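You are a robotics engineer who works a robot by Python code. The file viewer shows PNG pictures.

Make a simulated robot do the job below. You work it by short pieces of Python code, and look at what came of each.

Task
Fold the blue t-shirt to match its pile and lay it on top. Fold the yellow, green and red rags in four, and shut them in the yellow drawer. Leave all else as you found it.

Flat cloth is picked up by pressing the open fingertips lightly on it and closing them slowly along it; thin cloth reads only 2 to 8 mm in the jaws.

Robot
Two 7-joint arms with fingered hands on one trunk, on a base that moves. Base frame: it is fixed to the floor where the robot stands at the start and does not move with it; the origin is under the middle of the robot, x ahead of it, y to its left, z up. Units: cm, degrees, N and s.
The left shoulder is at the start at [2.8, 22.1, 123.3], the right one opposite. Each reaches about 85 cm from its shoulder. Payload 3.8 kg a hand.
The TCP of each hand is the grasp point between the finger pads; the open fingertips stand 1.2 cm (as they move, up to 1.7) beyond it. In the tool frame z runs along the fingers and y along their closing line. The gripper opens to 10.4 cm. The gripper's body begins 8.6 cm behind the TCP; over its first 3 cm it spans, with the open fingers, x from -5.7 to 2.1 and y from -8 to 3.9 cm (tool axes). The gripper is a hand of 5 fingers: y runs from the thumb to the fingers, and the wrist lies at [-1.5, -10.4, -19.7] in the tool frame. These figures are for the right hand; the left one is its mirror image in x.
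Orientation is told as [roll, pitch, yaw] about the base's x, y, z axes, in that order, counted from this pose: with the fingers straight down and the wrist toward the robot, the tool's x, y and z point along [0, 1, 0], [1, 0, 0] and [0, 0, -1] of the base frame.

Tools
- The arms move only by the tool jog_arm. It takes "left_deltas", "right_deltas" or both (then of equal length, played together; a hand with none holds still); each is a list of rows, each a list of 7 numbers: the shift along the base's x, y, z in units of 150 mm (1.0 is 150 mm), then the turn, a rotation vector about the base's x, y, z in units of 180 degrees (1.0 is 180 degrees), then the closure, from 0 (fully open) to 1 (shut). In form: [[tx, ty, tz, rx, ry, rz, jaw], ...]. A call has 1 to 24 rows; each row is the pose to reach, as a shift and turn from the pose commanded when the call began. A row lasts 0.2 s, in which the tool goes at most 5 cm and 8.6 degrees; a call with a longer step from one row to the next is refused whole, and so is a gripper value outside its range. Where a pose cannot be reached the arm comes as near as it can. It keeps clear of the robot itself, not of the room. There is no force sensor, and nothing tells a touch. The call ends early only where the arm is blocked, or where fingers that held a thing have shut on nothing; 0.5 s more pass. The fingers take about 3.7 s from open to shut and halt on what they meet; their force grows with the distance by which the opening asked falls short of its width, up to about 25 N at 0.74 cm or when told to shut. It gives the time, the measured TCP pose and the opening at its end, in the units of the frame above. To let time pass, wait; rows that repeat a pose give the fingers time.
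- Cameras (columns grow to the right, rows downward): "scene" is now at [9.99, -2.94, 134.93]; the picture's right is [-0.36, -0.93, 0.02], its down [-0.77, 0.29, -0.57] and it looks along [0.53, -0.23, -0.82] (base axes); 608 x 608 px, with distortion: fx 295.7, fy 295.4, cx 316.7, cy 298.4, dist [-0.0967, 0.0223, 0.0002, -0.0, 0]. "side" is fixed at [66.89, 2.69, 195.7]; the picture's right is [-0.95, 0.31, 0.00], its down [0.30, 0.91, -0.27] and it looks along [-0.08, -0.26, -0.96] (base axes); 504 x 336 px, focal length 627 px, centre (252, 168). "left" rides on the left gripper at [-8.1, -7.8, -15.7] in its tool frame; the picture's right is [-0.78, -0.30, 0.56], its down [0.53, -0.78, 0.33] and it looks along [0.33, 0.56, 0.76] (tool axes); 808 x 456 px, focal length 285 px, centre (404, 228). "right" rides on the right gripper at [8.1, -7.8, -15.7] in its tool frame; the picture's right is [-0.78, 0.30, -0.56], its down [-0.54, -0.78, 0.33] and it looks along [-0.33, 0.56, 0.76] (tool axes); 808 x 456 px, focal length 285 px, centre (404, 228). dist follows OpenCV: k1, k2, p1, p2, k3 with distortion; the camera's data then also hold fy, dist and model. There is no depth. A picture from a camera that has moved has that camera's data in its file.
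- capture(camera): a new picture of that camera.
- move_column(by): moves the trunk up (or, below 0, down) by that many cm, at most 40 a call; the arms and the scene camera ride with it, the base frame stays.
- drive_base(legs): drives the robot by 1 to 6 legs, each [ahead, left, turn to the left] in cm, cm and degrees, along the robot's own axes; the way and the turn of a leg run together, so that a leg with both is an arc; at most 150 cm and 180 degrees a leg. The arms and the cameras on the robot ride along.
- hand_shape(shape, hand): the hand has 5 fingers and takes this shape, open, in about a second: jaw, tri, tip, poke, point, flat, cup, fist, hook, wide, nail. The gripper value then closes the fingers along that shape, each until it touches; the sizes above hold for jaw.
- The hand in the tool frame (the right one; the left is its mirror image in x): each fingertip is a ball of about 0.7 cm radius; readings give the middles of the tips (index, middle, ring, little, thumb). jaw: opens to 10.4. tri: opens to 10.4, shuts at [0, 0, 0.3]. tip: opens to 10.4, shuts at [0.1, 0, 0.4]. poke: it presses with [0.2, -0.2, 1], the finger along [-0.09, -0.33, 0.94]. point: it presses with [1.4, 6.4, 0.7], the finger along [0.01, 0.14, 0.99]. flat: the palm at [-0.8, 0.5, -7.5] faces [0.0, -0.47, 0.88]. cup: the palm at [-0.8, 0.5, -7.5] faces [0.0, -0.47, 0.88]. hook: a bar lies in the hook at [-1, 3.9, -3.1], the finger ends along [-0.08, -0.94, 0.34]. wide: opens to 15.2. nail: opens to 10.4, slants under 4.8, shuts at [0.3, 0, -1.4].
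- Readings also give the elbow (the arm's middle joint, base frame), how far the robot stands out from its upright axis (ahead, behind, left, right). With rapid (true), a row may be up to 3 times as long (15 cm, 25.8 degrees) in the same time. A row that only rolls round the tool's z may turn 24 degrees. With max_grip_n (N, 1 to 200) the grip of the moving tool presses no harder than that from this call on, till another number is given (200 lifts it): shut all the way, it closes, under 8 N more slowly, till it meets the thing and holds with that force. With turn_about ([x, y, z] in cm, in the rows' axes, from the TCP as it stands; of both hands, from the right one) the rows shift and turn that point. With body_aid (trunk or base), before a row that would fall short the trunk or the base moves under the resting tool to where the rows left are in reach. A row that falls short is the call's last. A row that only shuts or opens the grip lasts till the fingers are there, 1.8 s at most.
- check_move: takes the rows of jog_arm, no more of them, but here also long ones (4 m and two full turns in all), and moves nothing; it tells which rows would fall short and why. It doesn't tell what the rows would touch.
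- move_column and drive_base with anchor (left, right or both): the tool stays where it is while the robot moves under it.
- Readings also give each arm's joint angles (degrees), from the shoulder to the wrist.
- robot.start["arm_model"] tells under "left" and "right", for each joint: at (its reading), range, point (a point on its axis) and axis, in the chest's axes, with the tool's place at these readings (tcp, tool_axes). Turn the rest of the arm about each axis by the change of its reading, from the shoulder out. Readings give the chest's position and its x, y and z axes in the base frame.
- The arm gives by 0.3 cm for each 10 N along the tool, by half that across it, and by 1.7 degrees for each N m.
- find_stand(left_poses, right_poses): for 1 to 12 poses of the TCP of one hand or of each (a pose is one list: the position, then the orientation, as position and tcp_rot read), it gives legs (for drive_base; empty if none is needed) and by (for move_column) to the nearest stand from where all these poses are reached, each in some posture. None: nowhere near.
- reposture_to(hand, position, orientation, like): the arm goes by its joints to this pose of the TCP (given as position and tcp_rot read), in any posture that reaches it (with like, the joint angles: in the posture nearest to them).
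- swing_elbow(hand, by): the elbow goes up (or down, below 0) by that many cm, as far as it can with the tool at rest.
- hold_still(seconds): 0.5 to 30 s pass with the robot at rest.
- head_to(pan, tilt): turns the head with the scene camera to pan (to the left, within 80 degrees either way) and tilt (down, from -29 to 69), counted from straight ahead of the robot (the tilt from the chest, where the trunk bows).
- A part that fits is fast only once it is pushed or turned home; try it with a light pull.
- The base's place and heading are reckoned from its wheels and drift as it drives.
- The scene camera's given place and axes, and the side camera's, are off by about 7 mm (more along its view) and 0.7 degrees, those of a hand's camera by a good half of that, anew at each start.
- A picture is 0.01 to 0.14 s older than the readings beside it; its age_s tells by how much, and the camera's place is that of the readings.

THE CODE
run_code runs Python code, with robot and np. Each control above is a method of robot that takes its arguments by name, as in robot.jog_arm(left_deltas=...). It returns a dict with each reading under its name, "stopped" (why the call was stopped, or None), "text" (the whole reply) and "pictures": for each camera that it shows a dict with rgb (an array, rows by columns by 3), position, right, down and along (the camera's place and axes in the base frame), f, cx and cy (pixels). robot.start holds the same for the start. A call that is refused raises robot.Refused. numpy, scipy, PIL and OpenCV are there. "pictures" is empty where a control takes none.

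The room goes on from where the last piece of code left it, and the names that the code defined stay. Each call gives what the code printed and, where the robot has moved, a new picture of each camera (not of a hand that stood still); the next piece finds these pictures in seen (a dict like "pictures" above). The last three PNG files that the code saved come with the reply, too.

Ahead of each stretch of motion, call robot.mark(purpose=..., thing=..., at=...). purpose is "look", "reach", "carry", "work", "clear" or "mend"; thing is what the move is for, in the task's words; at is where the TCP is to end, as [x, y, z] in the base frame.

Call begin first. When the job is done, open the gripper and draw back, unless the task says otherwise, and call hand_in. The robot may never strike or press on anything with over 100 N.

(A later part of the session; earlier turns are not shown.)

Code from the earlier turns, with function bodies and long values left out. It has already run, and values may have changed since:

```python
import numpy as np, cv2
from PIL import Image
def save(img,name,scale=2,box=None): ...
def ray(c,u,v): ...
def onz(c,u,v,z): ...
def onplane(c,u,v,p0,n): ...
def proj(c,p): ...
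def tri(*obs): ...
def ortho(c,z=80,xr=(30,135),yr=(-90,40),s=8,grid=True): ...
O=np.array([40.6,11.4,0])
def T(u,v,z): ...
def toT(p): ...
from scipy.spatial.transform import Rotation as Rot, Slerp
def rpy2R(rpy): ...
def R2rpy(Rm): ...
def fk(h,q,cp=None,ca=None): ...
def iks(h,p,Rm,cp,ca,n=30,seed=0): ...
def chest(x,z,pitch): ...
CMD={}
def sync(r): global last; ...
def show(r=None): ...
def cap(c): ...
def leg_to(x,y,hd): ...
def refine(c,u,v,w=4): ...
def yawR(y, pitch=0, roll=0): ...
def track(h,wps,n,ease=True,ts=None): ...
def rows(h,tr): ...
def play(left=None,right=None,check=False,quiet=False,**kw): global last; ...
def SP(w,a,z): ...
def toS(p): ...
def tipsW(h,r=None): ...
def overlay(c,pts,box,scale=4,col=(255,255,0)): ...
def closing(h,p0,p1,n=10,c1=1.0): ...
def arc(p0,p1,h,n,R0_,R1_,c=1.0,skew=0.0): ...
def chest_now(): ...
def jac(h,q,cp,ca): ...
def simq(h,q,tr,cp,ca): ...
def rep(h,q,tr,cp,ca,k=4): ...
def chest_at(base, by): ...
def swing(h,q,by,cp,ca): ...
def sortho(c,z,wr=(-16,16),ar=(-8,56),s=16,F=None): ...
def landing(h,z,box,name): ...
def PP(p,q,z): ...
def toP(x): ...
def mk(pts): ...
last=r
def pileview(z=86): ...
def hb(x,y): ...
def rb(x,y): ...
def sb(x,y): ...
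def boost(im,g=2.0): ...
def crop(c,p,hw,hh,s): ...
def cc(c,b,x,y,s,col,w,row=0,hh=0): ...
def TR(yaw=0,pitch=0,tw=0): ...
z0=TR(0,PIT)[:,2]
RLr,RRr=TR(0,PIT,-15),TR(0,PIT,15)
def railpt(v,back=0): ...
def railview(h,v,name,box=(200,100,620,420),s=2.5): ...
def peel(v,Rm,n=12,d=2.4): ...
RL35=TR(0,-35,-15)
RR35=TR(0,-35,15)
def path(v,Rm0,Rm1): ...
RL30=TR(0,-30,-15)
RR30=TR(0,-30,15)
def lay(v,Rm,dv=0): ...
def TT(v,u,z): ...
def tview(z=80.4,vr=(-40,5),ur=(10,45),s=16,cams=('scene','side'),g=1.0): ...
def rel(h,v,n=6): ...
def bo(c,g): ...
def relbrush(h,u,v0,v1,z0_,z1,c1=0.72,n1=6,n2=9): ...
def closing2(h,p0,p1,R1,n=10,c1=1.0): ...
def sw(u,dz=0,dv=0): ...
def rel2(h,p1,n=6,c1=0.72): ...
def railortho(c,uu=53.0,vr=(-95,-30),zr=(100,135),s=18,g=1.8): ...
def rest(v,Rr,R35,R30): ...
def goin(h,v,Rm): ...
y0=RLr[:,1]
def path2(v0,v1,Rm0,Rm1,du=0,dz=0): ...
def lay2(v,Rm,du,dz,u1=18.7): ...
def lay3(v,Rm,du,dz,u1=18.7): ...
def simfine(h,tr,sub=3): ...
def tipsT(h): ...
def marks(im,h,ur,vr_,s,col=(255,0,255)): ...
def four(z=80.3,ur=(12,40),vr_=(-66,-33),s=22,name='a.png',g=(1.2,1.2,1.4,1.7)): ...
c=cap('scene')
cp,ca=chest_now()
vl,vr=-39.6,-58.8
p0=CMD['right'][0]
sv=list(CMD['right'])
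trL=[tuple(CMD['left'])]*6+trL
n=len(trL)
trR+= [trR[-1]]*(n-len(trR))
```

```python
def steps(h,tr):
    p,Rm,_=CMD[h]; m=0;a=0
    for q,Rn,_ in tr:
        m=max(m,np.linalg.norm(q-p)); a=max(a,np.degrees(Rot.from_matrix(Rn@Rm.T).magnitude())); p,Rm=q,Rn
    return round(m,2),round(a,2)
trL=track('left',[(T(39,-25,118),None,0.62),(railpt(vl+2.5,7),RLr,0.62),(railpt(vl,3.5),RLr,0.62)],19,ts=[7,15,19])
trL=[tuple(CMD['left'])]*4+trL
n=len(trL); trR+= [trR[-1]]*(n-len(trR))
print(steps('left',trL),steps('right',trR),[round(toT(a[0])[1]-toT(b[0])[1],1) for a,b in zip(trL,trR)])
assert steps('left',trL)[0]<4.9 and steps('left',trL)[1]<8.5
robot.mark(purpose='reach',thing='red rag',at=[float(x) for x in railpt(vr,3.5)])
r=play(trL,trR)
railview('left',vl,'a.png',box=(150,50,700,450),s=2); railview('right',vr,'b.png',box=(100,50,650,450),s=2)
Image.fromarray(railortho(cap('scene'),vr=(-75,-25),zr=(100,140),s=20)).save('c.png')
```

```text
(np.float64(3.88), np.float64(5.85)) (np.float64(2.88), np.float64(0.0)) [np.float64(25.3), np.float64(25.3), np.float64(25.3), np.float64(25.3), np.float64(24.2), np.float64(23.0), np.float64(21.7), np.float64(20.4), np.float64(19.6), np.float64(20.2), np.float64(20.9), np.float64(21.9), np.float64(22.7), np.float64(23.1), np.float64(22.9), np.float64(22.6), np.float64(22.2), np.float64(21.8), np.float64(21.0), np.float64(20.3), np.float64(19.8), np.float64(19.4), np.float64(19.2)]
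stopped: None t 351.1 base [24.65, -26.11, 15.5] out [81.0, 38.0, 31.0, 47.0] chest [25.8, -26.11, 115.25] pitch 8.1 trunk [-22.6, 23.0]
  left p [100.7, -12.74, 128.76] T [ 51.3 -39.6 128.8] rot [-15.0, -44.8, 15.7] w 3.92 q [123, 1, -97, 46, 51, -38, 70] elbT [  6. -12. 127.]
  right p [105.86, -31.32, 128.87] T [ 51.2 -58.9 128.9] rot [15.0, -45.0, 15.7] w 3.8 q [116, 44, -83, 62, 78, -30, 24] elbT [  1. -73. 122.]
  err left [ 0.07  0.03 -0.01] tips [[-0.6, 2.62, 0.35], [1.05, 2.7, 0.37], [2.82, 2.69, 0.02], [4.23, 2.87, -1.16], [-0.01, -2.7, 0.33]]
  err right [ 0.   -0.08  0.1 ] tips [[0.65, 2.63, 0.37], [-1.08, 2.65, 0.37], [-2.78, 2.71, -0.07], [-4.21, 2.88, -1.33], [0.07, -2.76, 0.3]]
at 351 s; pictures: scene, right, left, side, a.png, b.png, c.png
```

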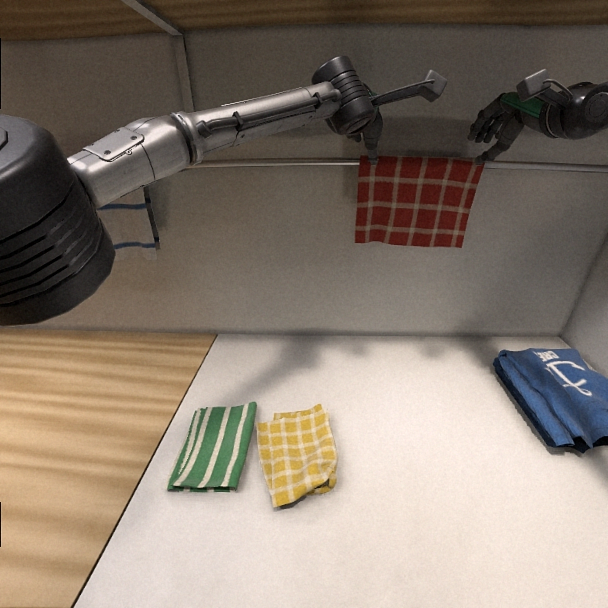

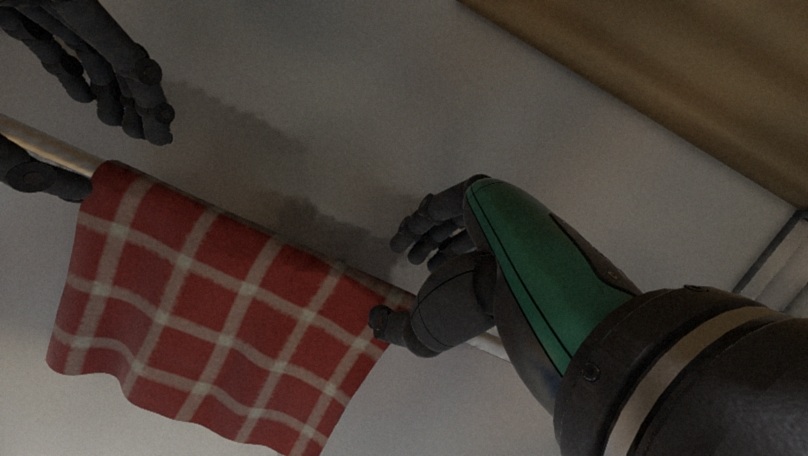

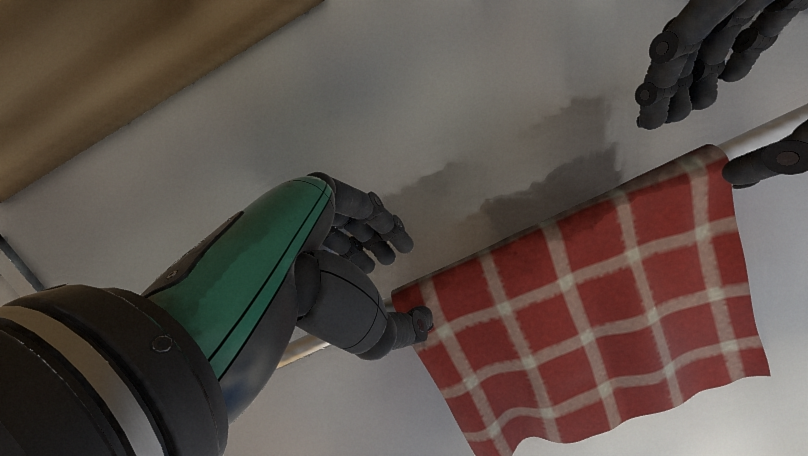

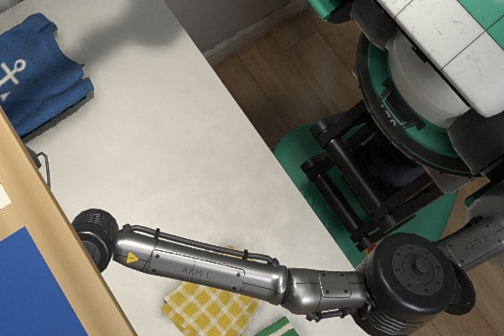

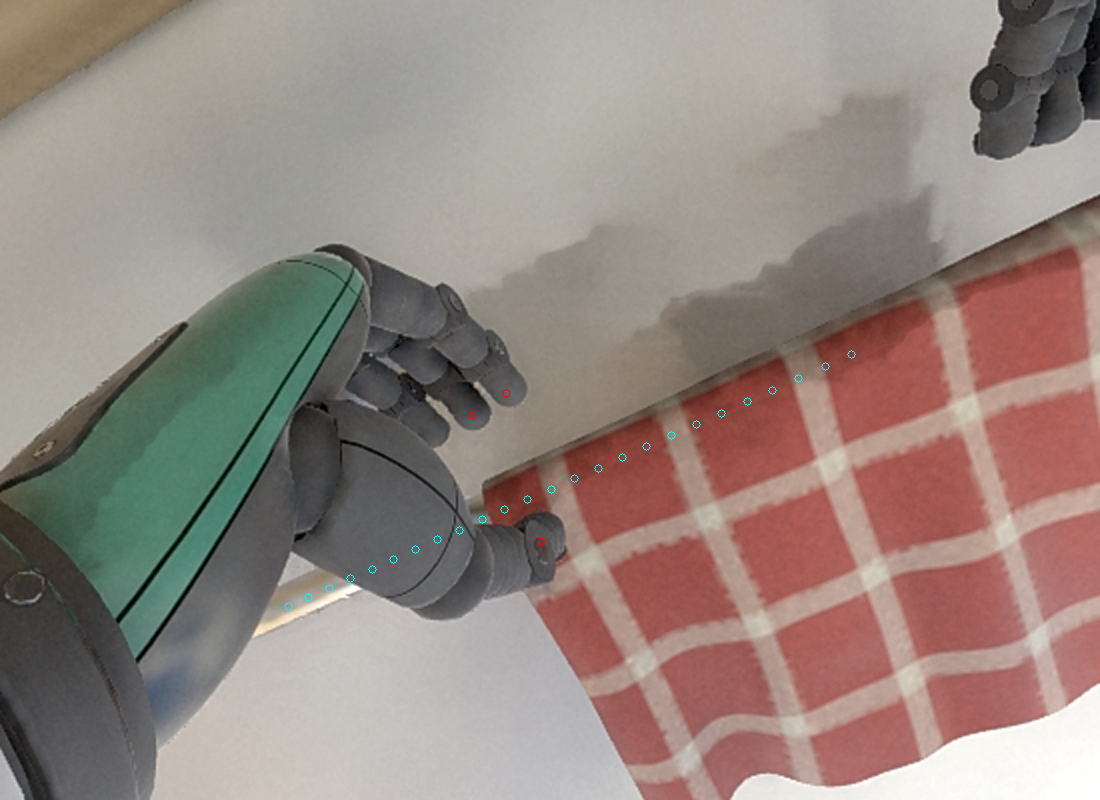

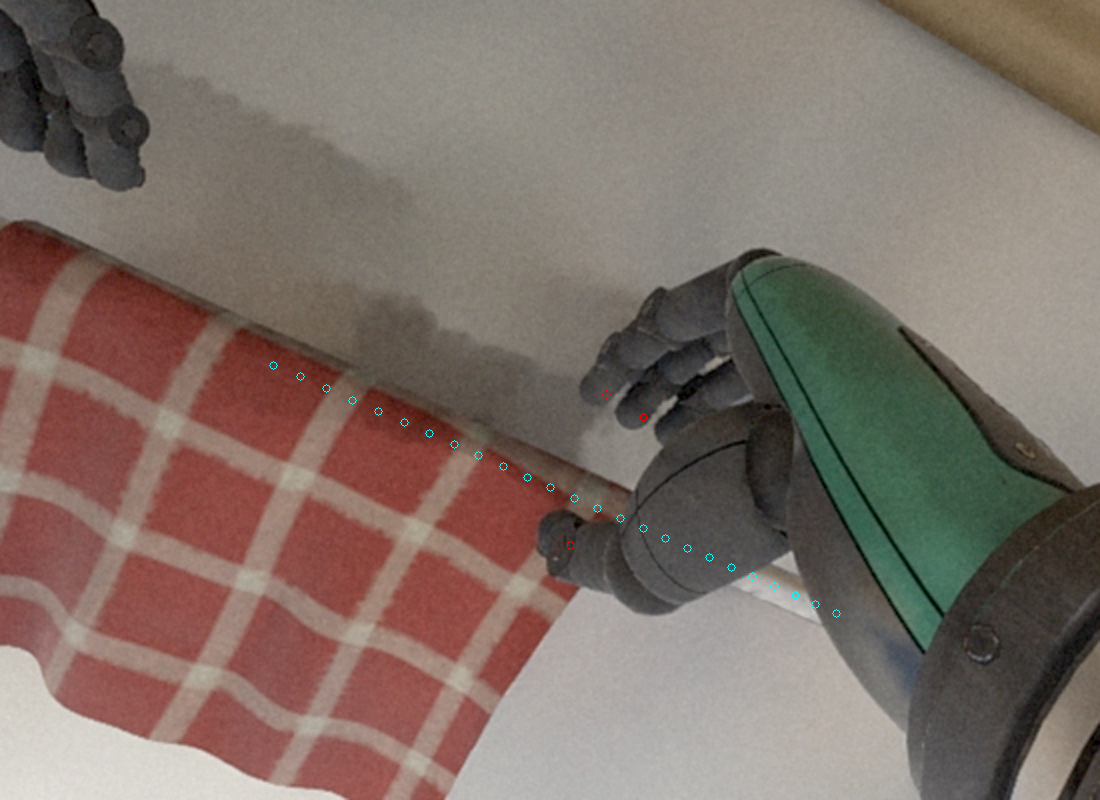

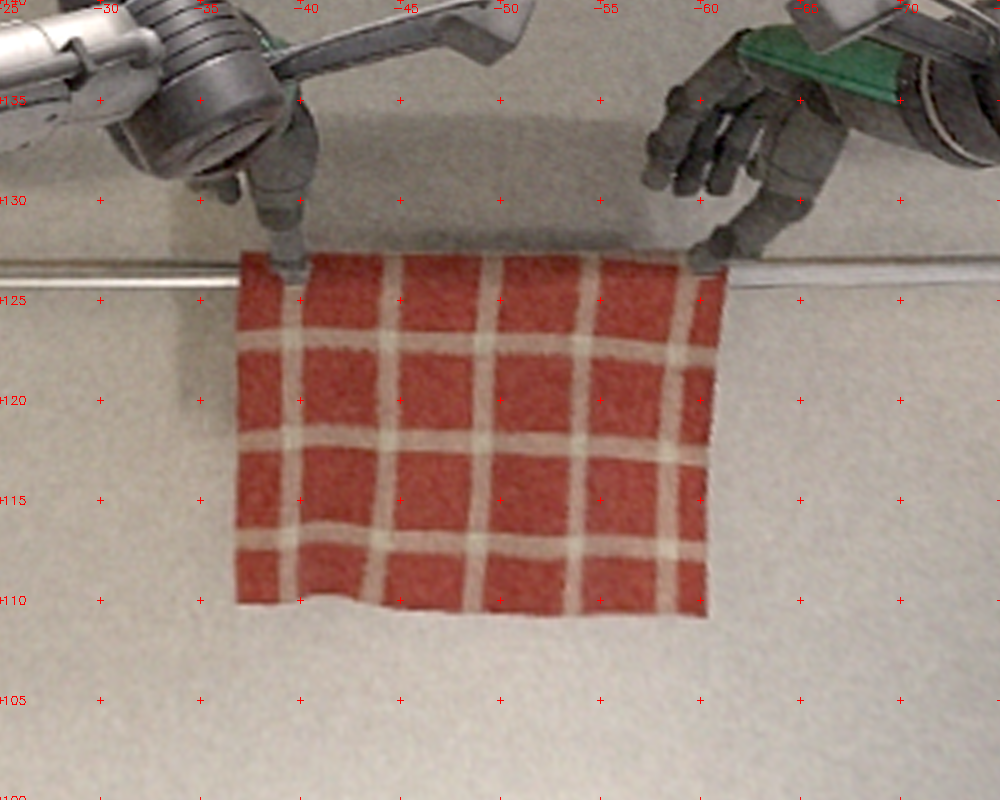

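```python
def goin2(h,v,Rm,d):
    tr=track(h,[(railpt(v,d),Rm,0.62)],6)
    tr+=[(railpt(v,d),Rm,0.62+0.38*s) for s in np.arange(1,9)/8]
    return tr
vl,vr=-39.4,-59.0
robot.mark(purpose='reach',thing='red rag',at=[float(x) for x in railpt(vr,-1.0)])
r=play(goin2('left',vl,RLr,-0.8),goin2('right',vr,RRr,-1.0),max_grip_n=8)
railview('left',vl,'a.png'); railview('right',vr,'b.png')
```

```text
stopped: None t 356.4 base [24.65, -26.11, 15.5] out [83.0, 38.0, 31.0, 44.0] chest [25.71, -26.15, 115.42] pitch 8.0 trunk [-22.6, 23.0]
  left p [103.55, -11.8, 125.71] T [ 54.3 -39.5 125.7] rot [-15.0, -44.8, 15.6] w 1.6 q [116, -4, -93, 33, 49, -33, 64] elbT [  7. -15. 124.]
  right p [108.94, -30.62, 125.72] T [ 54.3 -59.  125.7] rot [14.9, -45.0, 15.9] w 1.88 q [112, 39, -84, 53, 84, -26, 16] elbT [  3. -70. 121.]
  err left [ 0.05 -0.05 -0.02] tips [[-0.65, 1.56, 0.35], [1.17, 1.36, 0.37], [2.66, 1.15, -0.02], [4.33, 1.41, -1.17], [0.02, -1.33, 0.18]]
  err right [-0.04 -0.05  0.14] tips [[0.58, 1.5, 0.34], [-1.08, 1.56, 0.26], [-2.63, 1.63, 0.11], [-4.22, 1.37, -1.21], [0.06, -1.58, 0.29]]
at 357 s; pictures: scene, right, left, side, a.png, b.png
```

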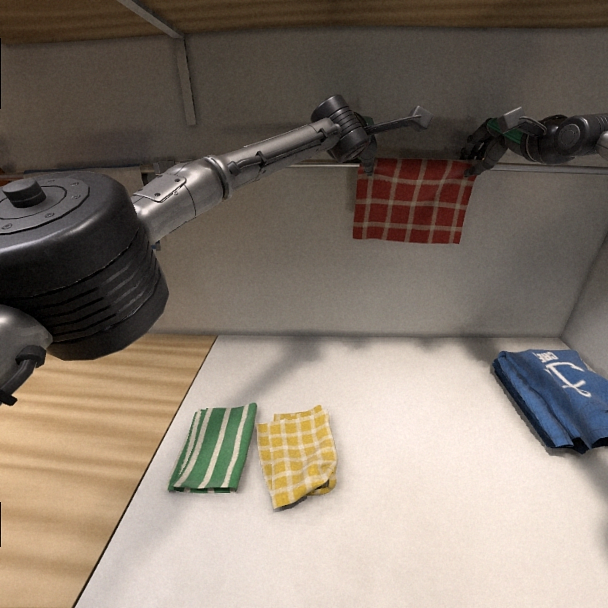

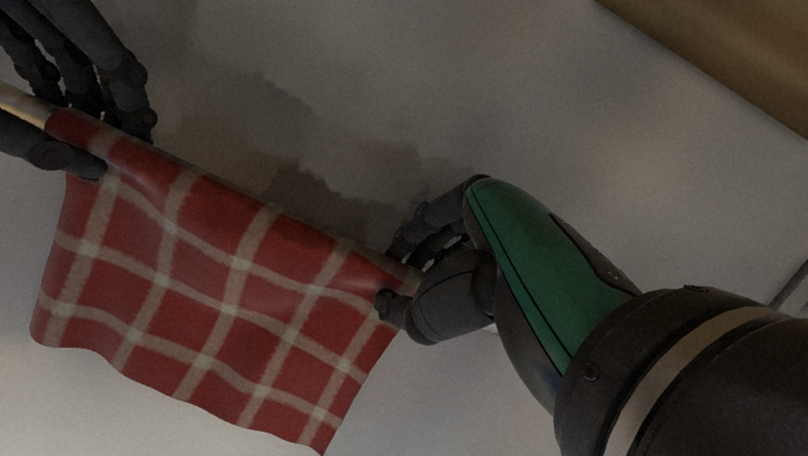

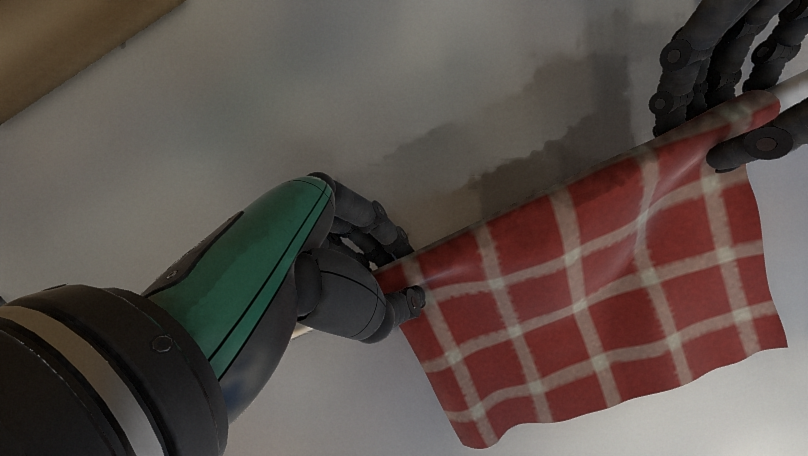

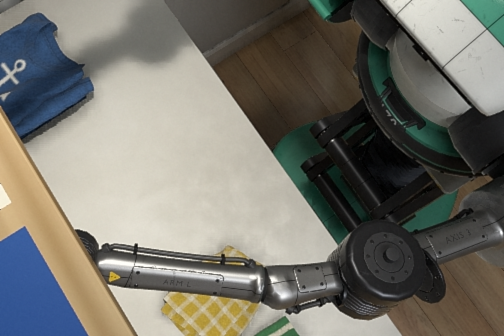

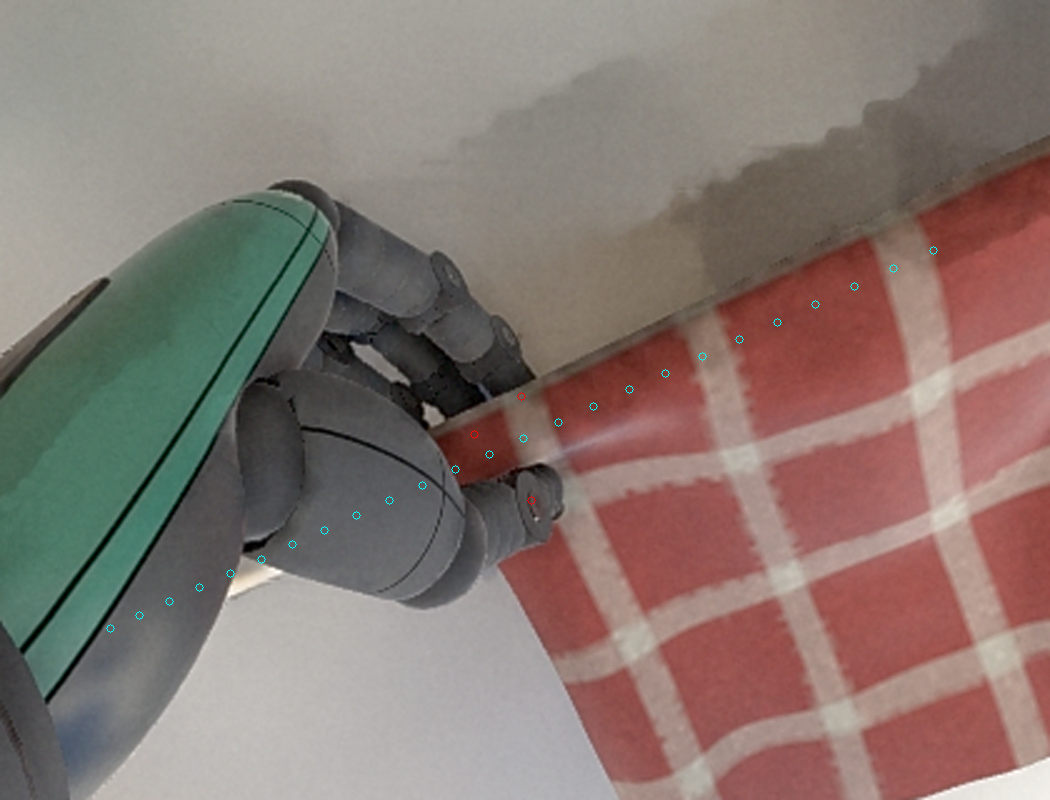

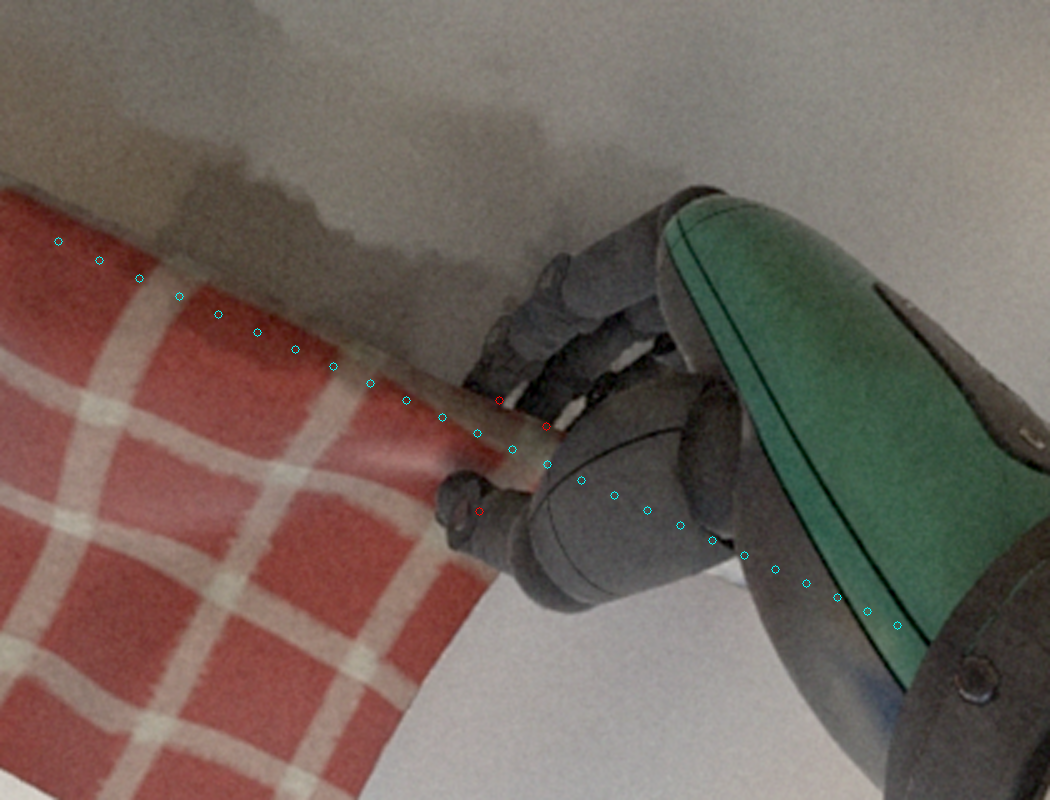

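```python
robot.mark(purpose='carry',thing='red rag',at=[float(x) for x in railpt(vr,2.6)])
pl=[(railpt(vl,-0.8+3.4*s),RLr,1.0) for s in np.arange(1,15)/14]
pr=[(railpt(vr,-1.0+3.6*s),RRr,1.0) for s in np.arange(1,15)/14]
r=play(pl,pr)
railview('left',vl,'a.png'); railview('right',vr,'b.png')
```

```text
stopped: None t 360.0 base [24.65, -26.11, 15.5] out [80.0, 38.0, 31.0, 46.0] chest [25.71, -26.13, 115.42] pitch 8.0 trunk [-22.6, 23.0]
  left p [101.24, -12.36, 128.09] T [ 51.9 -39.4 128.1] rot [-15.1, -45.0, 16.0] w 0.86 q [119, 1, -92, 44, 47, -39, 68] elbT [  7. -13. 125.]
  right p [106.54, -31.27, 128.14] T [ 51.8 -59.  128.1] rot [15.0, -45.0, 15.7] w 0.88 q [115, 43, -84, 61, 79, -29, 23] elbT [  1. -72. 122.]
  err left [ 0.05  0.04 -0.04] tips [[-0.61, 0.91, 0.36], [1.05, 1.13, 0.29], [2.73, 1.31, -0.07], [4.18, 1.21, -1.23], [-0.16, -0.57, 0.11]]
  err right [ 0.01 -0.01  0.01] tips [[0.61, 0.86, 0.39], [-1.11, 1.12, 0.28], [-2.61, 0.97, 0.0], [-4.22, 1.37, -1.21], [0.1, -0.53, 0.12]]
at 361 s; pictures: scene, right, left, side, a.png, b.png
```

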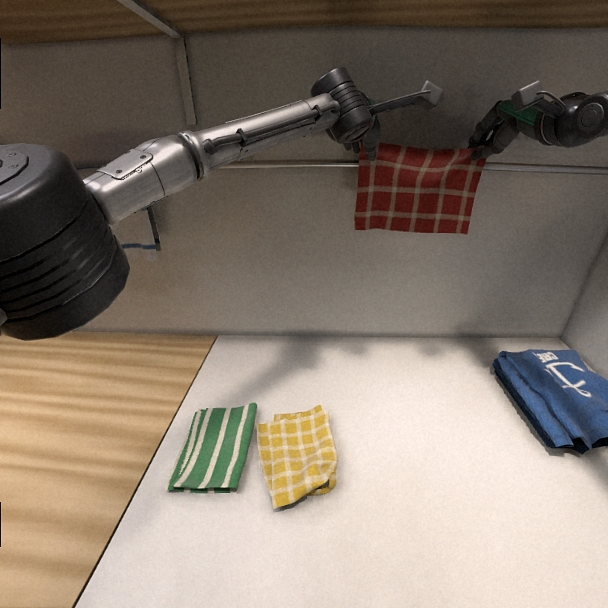

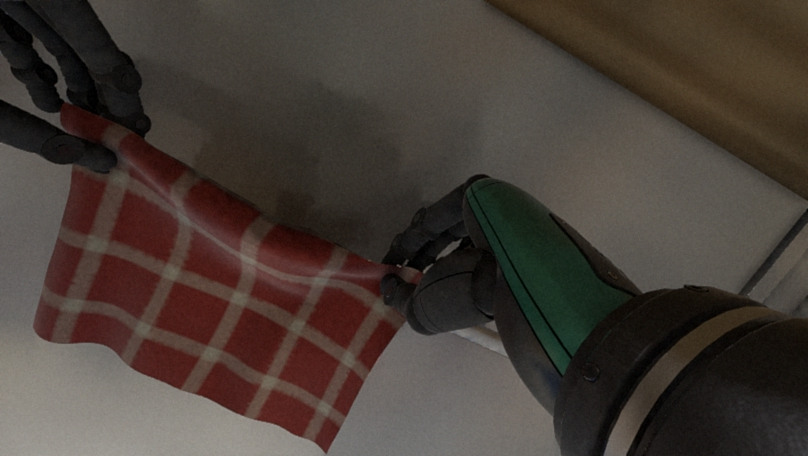

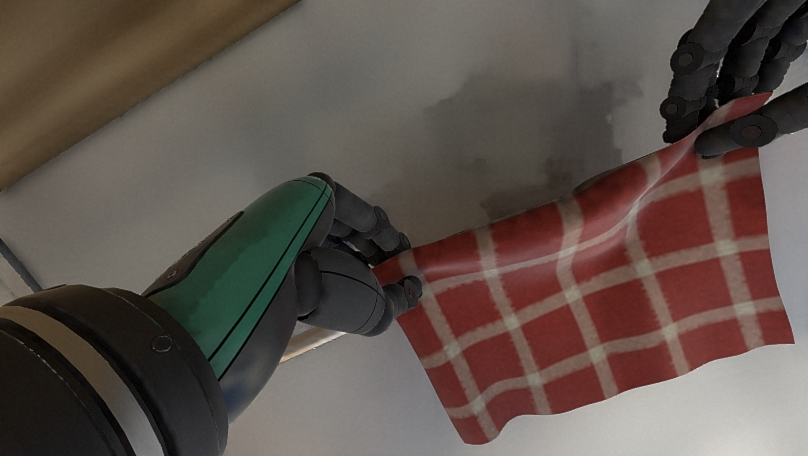

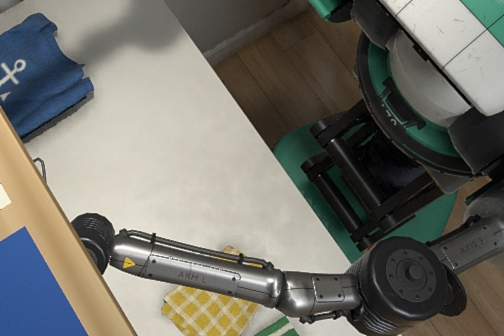

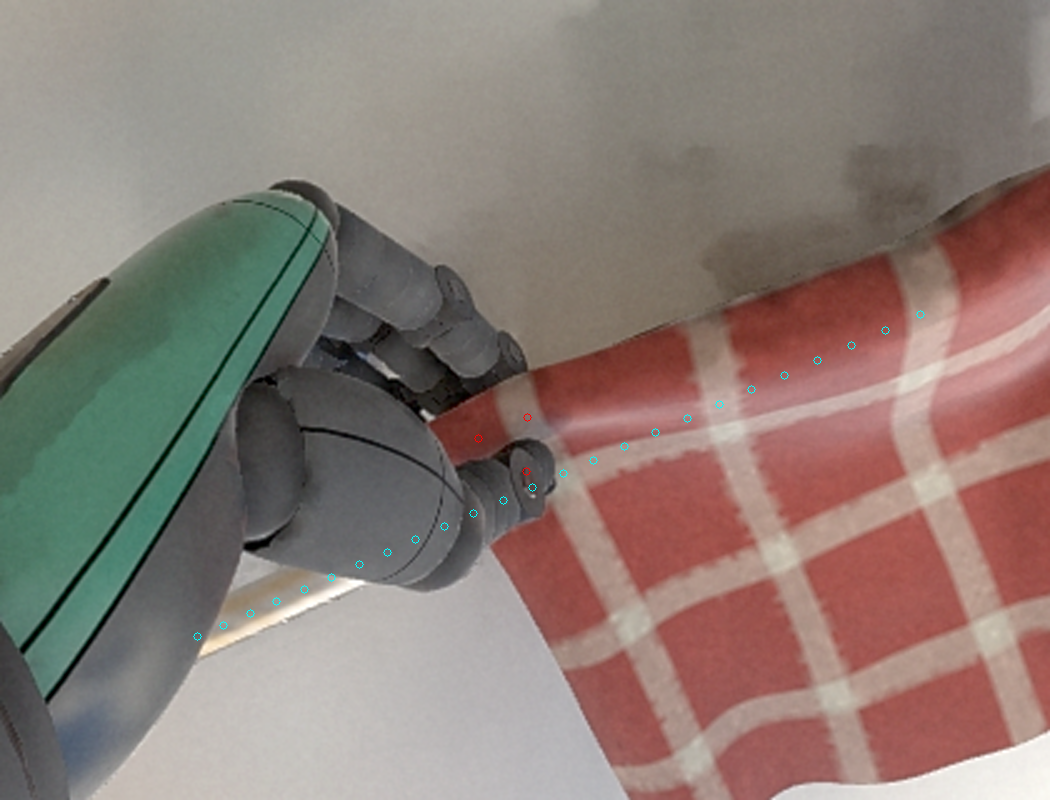

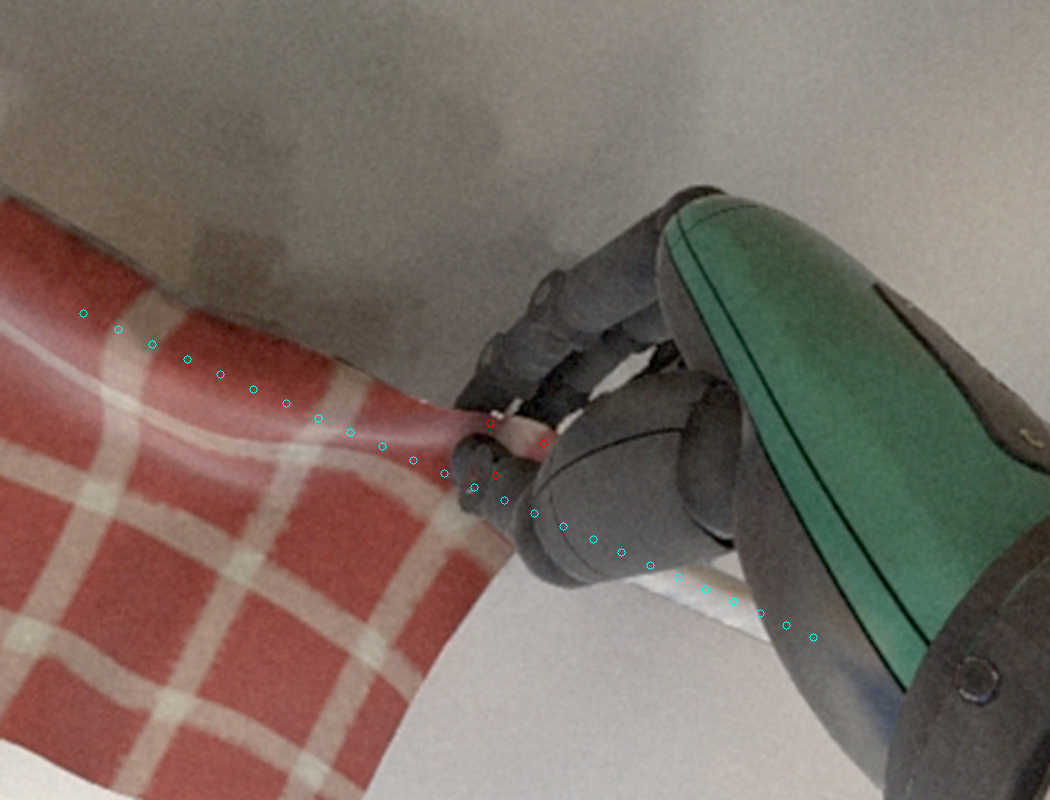

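```python
cp,ca=chest_now()
print([toT(m[:,2]+O).round(2) for m in (RL35,RR35,RL30,RR30)])
vl1,vr1=-39.7,-58.8
wl=[(T(46,vl,130.5),RLr,1.0)]+path2(vl,vl1,RLr,RL35); wr=[(T(46,vr,130.5),RRr,1.0)]+path2(vr,vr1,RRr,RR35)
tl=track('left',wl,28); trr=track('right',wr,28)
print(steps('left',tl),steps('right',trr))
qL=rep('left',last['left_joint angles'],tl,cp,ca,7); qR=rep('right',last['right_joint angles'],trr,cp,ca,7)
sv={h:list(CMD[h]) for h in CMD}
CMD['left']=list(tl[-1]); CMD['right']=list(trr[-1])
l2=track('left',lay3(vl1,RL30,0,0),19,ts=[5,10,19,28]); r2=track('right',lay3(vr1,RR30,0,0),19,ts=[5,10,19,28])
qL2=rep('left',qL,l2,cp,ca,6); qR2=rep('right',qR,r2,cp,ca,6)
CMD['left']=list(l2[-1]); CMD['right']=list(r2[-1])
l3=track('left',[(T(17.2,vl1+0.5,85.5),None,0.7),(T(24,-39.5,90),TR(-42,-14,-9),0.5),(T(31,-49,84),TR(-86,-1),0.5),(T(31,-49,81),None,None),(T(31,-49,95),None,None),(T(31,-50,95),TR(-86,-30),None),(T(31,-37,82.7),None,None)],50)
r3=track('right',[(T(17.2,vr1+0.5,85.5),TR(0,-24,10),0.7),(T(19,-55,89),TR(22,0,0),0.5),(T(20,-49,84),TR(88,-1),0.5),(T(20,-49,81),None,None),(T(20,-49,95),None,None),(T(20,-50,95),TR(88,30),None),(T(20,-37,82.7),None,None)],50)
rep('left',qL2,l3,cp,ca,4); rep('right',qR2,r3,cp,ca,4)
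for h in sv: CMD[h]=sv[h]
```

```text
[array([ 0.55, -0.26, -0.79]), array([ 0.55,  0.26, -0.79]), array([ 0.48, -0.26, -0.84]), array([ 0.48,  0.26, -0.84])]
(np.float64(2.43), np.float64(2.06)) (np.float64(2.43), np.float64(2.06))
   left 0 [120, 3, -92, 48, 46, -40, 70] elbT [  7. -12. 126.] wrT [ 30. -33. 134.] res 0.0
   left 7 [126, 16, -91, 79, 42, -57, 82] elbT [  5.  -5. 129.] wrT [ 21. -33. 136.] res 0.0
   left 14 [123, 23, -95, 103, 30, -67, 98] elbT [  5.  -1. 126.] wrT [ 14. -33. 127.] res 0.0
   left 21 [111, 22, -104, 106, 12, -68, 111] elbT [  7.  -2. 120.] wrT [ 15. -33. 114.] res 0.0
   left 27 [106, 21, -106, 101, 17, -64, 111] elbT [  8.  -2. 118.] wrT [ 17. -33. 110.] res 0.0
   right 0 [115, 45, -84, 63, 78, -30, 24] elbT [  1. -73. 122.] wrT [ 30. -66. 134.] res 0.0
   right 7 [120, 62, -84, 91, 69, -38, 41] elbT [ -6. -79. 121.] wrT [ 21. -66. 136.] res 0.0
   right 14 [114, 79, -86, 115, 52, -34, 58] elbT [-13. -82. 117.] wrT [ 14. -66. 127.] res 0.0
   right 21 [97, 81, -90, 118, 14, -25, 88] elbT [-13. -83. 115.] wrT [ 15. -65. 114.] res 0.0
   right 27 [96, 77, -95, 113, 22, -25, 82] elbT [-11. -82. 114.] wrT [ 17. -65. 110.] res 0.0
   left 0 [106, 20, -106, 98, 17, -62, 110] elbT [  8.  -3. 118.] wrT [ 18. -33. 110.] res 0.0
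   left 6 [101, 20, -109, 100, 10, -64, 115] elbT [  8.  -3. 115.] wrT [ 16. -33. 105.] res 0.0
   left 12 [92, 19, -115, 111, -2, -79, 124] elbT [  8.  -3. 111.] wrT [  7. -33.  97.] res 0.0
   left 18 [86, 17, -119, 117, -5, -87, 127] elbT [  7.  -4. 107.] wrT [  0. -33.  94.] res 0.0
   right 0 [96, 75, -96, 110, 23, -24, 81] elbT [-10. -82. 114.] wrT [ 18. -65. 110.] res 0.0
   right 6 [85, 76, -92, 111, 6, -23, 94] elbT [-11. -82. 113.] wrT [ 16. -65. 105.] res 0.0
   right 12 [67, 86, -92, 124, -32, -29, 124] elbT [-17. -83. 112.] wrT [  7. -65.  97.] res 0.0
   right 18 [60, 91, -97, 130, -44, -33, 133] elbT [-19. -83. 113.] wrT [  0. -65.  94.] res 0.0
   left 0 [87, 18, -118, 119, -4, -88, 126] elbT [  7.  -4. 108.] wrT [ -0. -33.  95.] res 0.0
   left 4 [92, 22, -117, 125, 0, -82, 121] elbT [  7.  -1. 111.] wrT [  0. -31.  98.] res 0.0
   left 8 [100, 29, -117, 125, 8, -63, 112] elbT [  6.   2. 115.] wrT [  5. -28. 102.] res 0.0
   left 12 [110, 31, -120, 117, 23, -37, 98] elbT [  6.   3. 119.] wrT [ 12. -27. 105.] res 0.0
   left 16 [124, 18, -134, 102, 44, -9, 83] elbT [  6.  -3. 125.] wrT [ 19. -27. 107.] res 0.0
   left 20 [124, -3, -145, 77, 23, 16, 107] elbT [  7. -13. 125.] wrT [ 26. -32. 106.] res 0.0
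   left 24 [107, -15, -145, 44, 5, 40, 110] elbT [  7. -19. 117.] wrT [ 31. -38. 104.] res 0.0
   left 28 [109, -15, -144, 42, 3, 44, 110] elbT [  7. -20. 118.] wrT [ 32. -38. 106.] res 0.0
   left 32 [119, -11, -139, 50, 5, 45, 111] elbT [  7. -17. 123.] wrT [ 32. -37. 114.] res 0.0
   left 36 [112, 1, -127, 59, 10, 36, 95] elbT [  8. -12. 120.] wrT [ 31. -33. 109.] res 0.0
   left 40 [105, 8, -120, 62, 12, 34, 85] elbT [  9.  -9. 117.] wrT [ 31. -30. 106.] res 0.0
   left 44 [100, 14, -120, 65, 11, 36, 78] elbT [  9.  -5. 115.] wrT [ 31. -25. 101.] res 0.0
   left 48 [94, 20, -120, 63, 10, 40, 71] elbT [  8.  -2. 111.] wrT [ 31. -19.  96.] res 0.0
   left 49 [92, 21, -120, 63, 10, 41, 69] elbT [  7.  -2. 111.] wrT [ 31. -18.  95.] res 0.0
   right 0 [61, 93, -96, 133, -36, -34, 125] elbT [-20. -83. 114.] wrT [  0. -65.  95.] res 0.0
   right 4 [63, 96, -88, 139, -1, -34, 94] elbT [-21. -84. 115.] wrT [  1. -63. 101.] res 0.0
   right 8 [66, 91, -78, 136, 39, -38, 56] elbT [-19. -83. 114.] wrT [  5. -62. 106.] res 0.0
   right 12 [71, 81, -74, 129, 62, -51, 31] elbT [-14. -83. 112.] wrT [ 10. -60. 109.] res 0.0
   right 16 [72, 78, -74, 124, 77, -48, 5] elbT [-12. -82. 112.] wrT [ 13. -61. 108.] res 0.0
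   right 20 [72, 71, -74, 116, 92, -50, -23] elbT [-10. -81. 110.] wrT [ 16. -61. 107.] res 0.0
   right 24 [70, 64, -74, 106, 104, -57, -49] elbT [ -7. -79. 108.] wrT [ 20. -60. 105.] res 0.0
   right 28 [69, 61, -74, 102, 107, -61, -59] elbT [ -6. -78. 108.] wrT [ 21. -60. 103.] res 0.0
   right 32 [80, 62, -69, 106, 110, -72, -49] elbT [ -5. -79. 111.] wrT [ 21. -59. 115.] res 0.0
   right 36 [88, 54, -74, 106, 97, -84, -38] elbT [ -2. -76. 112.] wrT [ 21. -53. 117.] res 0.0
   right 40 [91, 48, -79, 105, 91, -91, -32] elbT [  1. -74. 113.] wrT [ 22. -49. 117.] res 0.0
   right 44 [88, 41, -82, 102, 86, -87, -27] elbT [  3. -71. 111.] wrT [ 22. -44. 112.] res 0.0
   right 48 [83, 30, -86, 95, 80, -81, -23] elbT [  5. -66. 108.] wrT [ 22. -38. 106.] res 0.0
   right 49 [82, 27, -87, 93, 79, -80, -22] elbT [  6. -65. 108.] wrT [ 22. -36. 105.] res 0.0
at 361 s; pictures: none, as the robot has not moved
```

```python
robot.mark(purpose='carry',thing='red rag',at=[float(x) for x in T(36,vr1,101)])
r=play(tl,trr,max_grip_n=14)
c=cap('scene'); Image.fromarray(railortho(c,uu=36.5,vr=(-70,-28),zr=(76,112),s=22,g=1.3)).save('a.png')
save(bo(cap('left'),1.5)['rgb'],'b.png',1.5); save(bo(cap('right'),1.7)['rgb'],'c.png',1.5)
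```

```text
stopped: None t 367.3 base [24.65, -26.11, 15.5] out [65.0, 38.0, 36.0, 57.0] chest [25.76, -26.11, 115.34] pitch 8.1 trunk [-22.6, 23.0]
  left p [86.15, -17.04, 100.96] T [ 36.1 -39.8 101. ] rot [-14.9, -35.2, 15.9] w 0.68 q [106, 20, -106, 101, 17, -64, 111] elbT [  8.  -2. 118.]
  right p [91.29, -35.4, 101.04] T [ 36.  -58.8 101. ] rot [14.8, -34.8, 15.8] w 0.66 q [96, 77, -95, 113, 24, -25, 81] elbT [-11. -82. 114.]
  err left [ 0.1  -0.04 -0.04] tips [[-0.63, 0.97, 0.25], [1.05, 1.13, 0.29], [2.73, 1.31, -0.07], [4.16, 1.23, -1.17], [-0.03, -0.54, 0.11]]
  err right [ 0.04 -0.02  0.04] tips [[0.73, 1.08, 0.36], [-1.11, 0.91, 0.33], [-2.65, 0.6, -0.13], [-4.16, 0.99, -1.23], [0.19, -0.37, 0.05]]
at 368 s; pictures: scene, right, left, side, a.png, b.png, c.png
```

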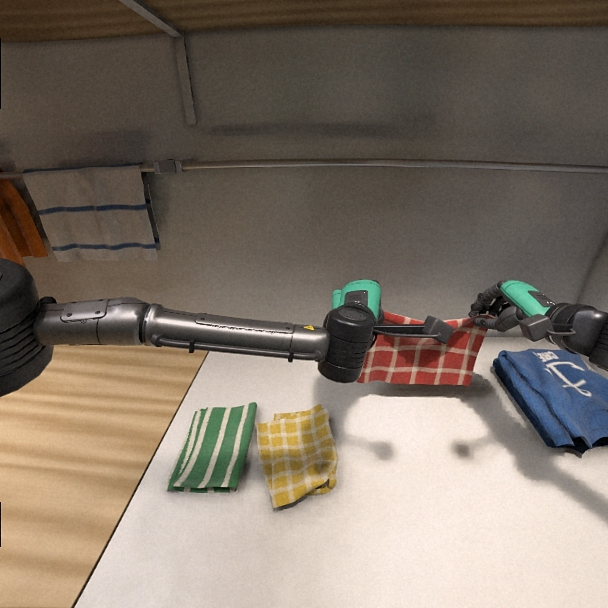

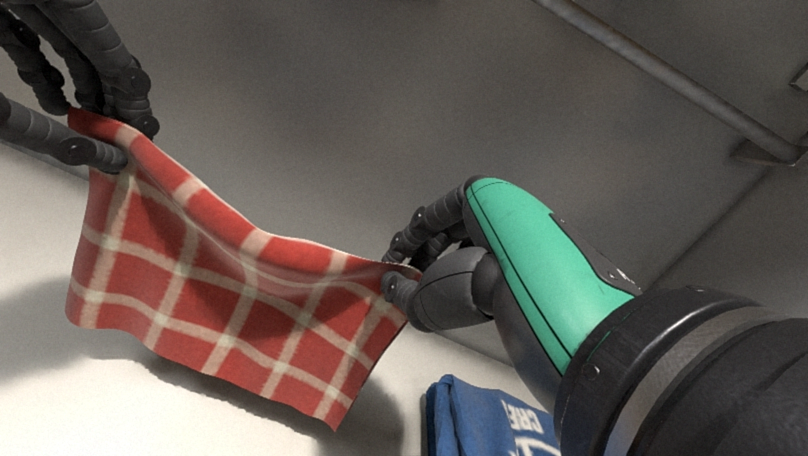

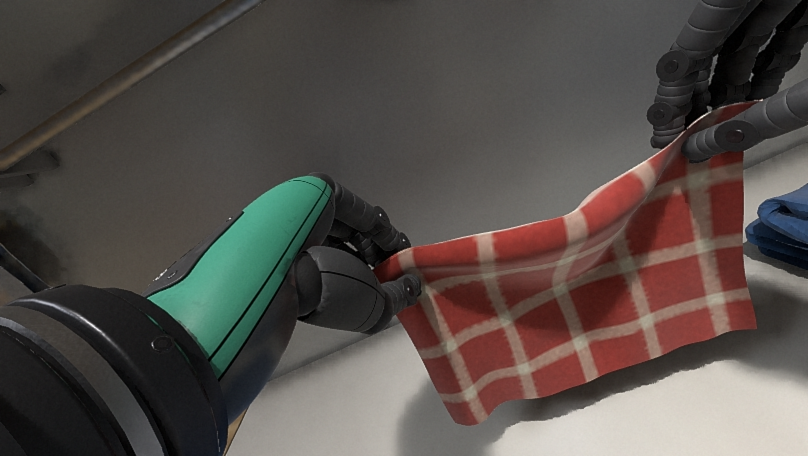

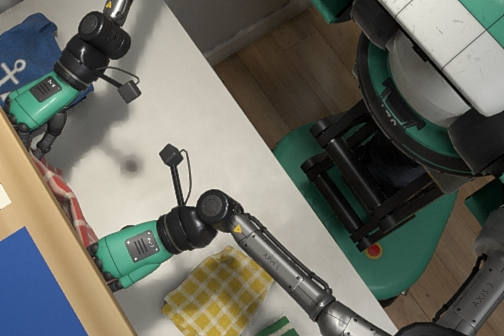

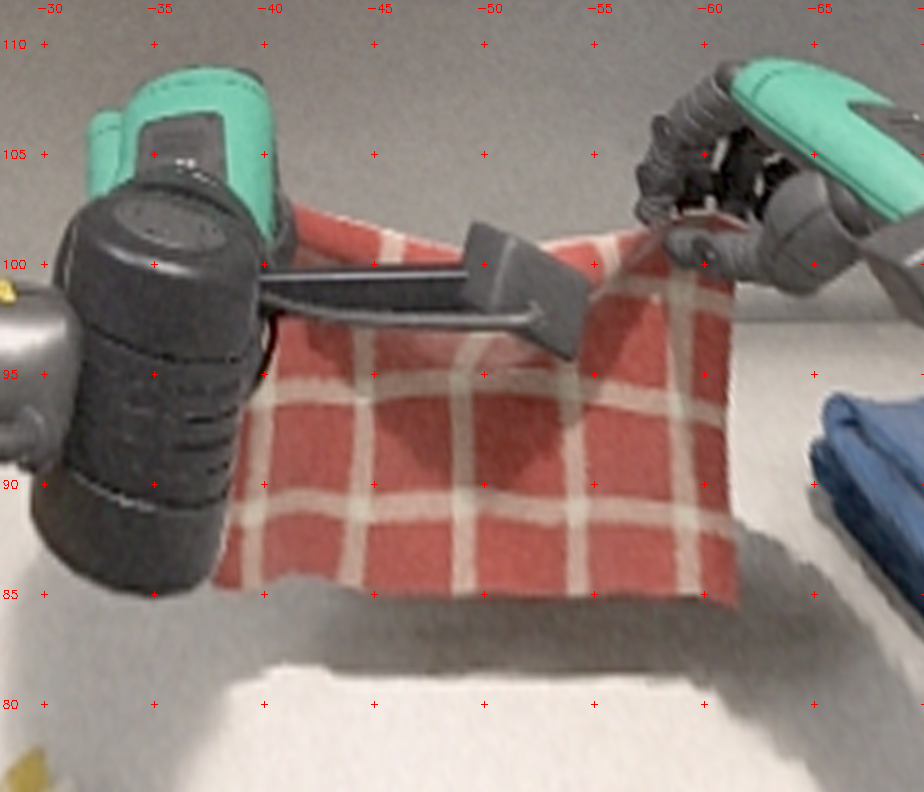

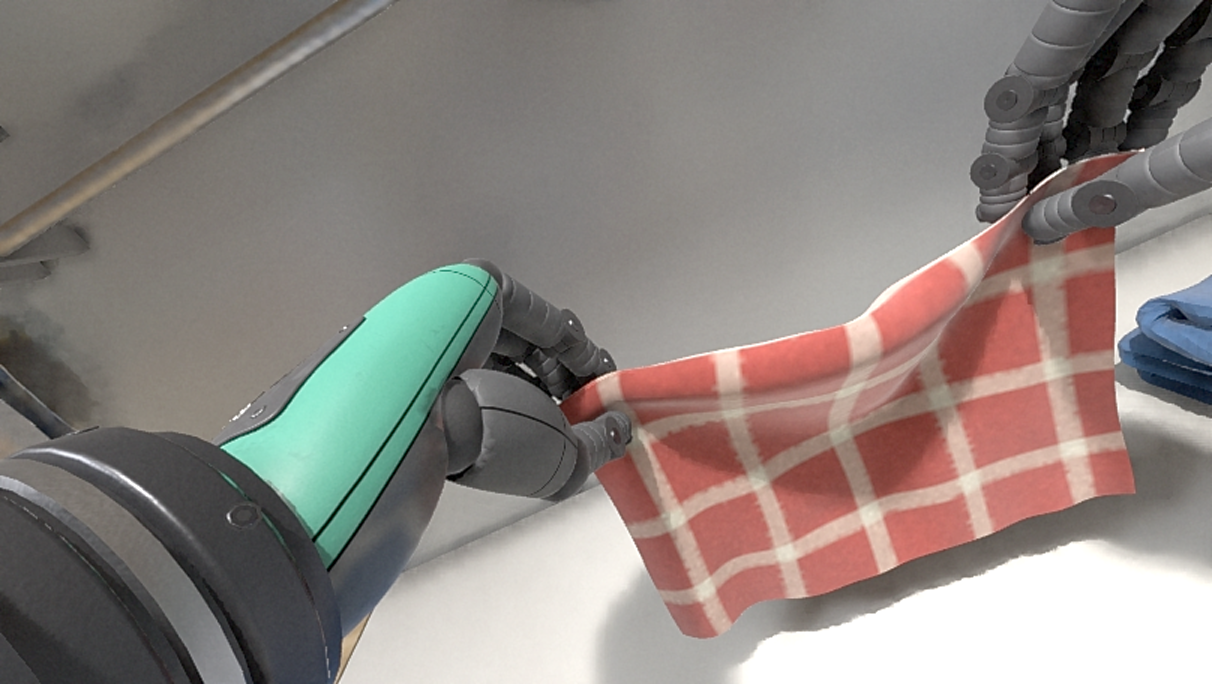

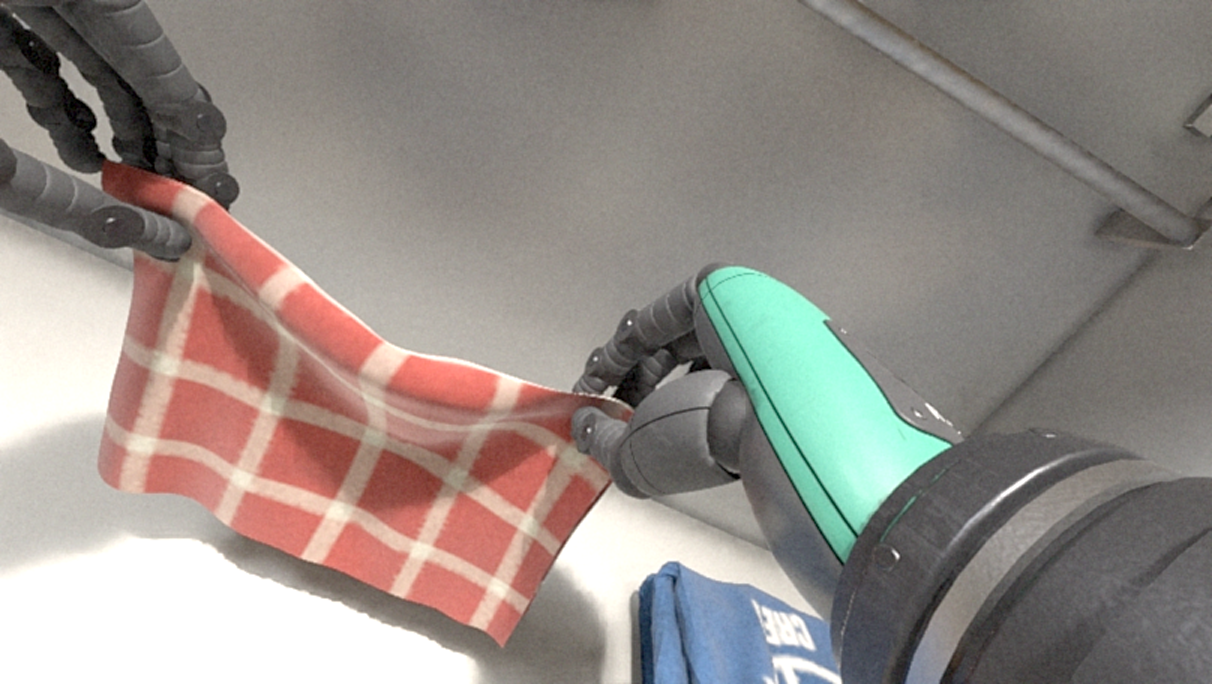

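```python
vl1,vr1=-39.6,-59.0
l2=track('left',lay3(vl1,RL30,0,0),19,ts=[5,10,19,28]); r2=track('right',lay3(vr1,RR30,0,0),19,ts=[5,10,19,28])
print(steps('left',l2),steps('right',r2))
robot.mark(purpose='carry',thing='red rag',at=[float(x) for x in T(18.7,vr1,82.7)])
r=play(l2,r2)
four(ur=(10,42),vr_=(-68,-32),s=20)
```

```text
(np.float64(2.56), np.float64(0.91)) (np.float64(2.56), np.float64(0.91))
stopped: None t 372.3 base [24.65, -26.11, 15.5] out [48.0, 38.0, 35.0, 58.0] chest [25.72, -26.13, 115.38] pitch 8.0 trunk [-22.6, 23.0]
  left p [69.39, -21.58, 82.69] T [ 18.7 -39.6  82.7] rot [-14.8, -30.2, 15.8] w 0.68 q [86, 17, -120, 117, -5, -87, 127] elbT [  7.  -4. 108.]
  right p [74.67, -40.31, 82.71] T [ 18.7 -59.   82.7] rot [14.7, -30.3, 15.6] w 0.66 q [61, 91, -98, 130, -44, -34, 133] elbT [-19. -83. 113.]
  err left [ 0.01  0.03 -0.01] tips [[-0.63, 0.97, 0.25], [1.05, 1.13, 0.29], [2.73, 1.31, -0.07], [4.16, 1.23, -1.17], [-0.03, -0.54, 0.11]]
  err right [ 0.01 -0.03  0.01] tips [[0.73, 1.08, 0.36], [-1.11, 0.91, 0.33], [-2.65, 0.6, -0.13], [-4.16, 0.99, -1.23], [0.19, -0.37, 0.05]]
at 372 s; pictures: scene, right, left, side, a.png
```

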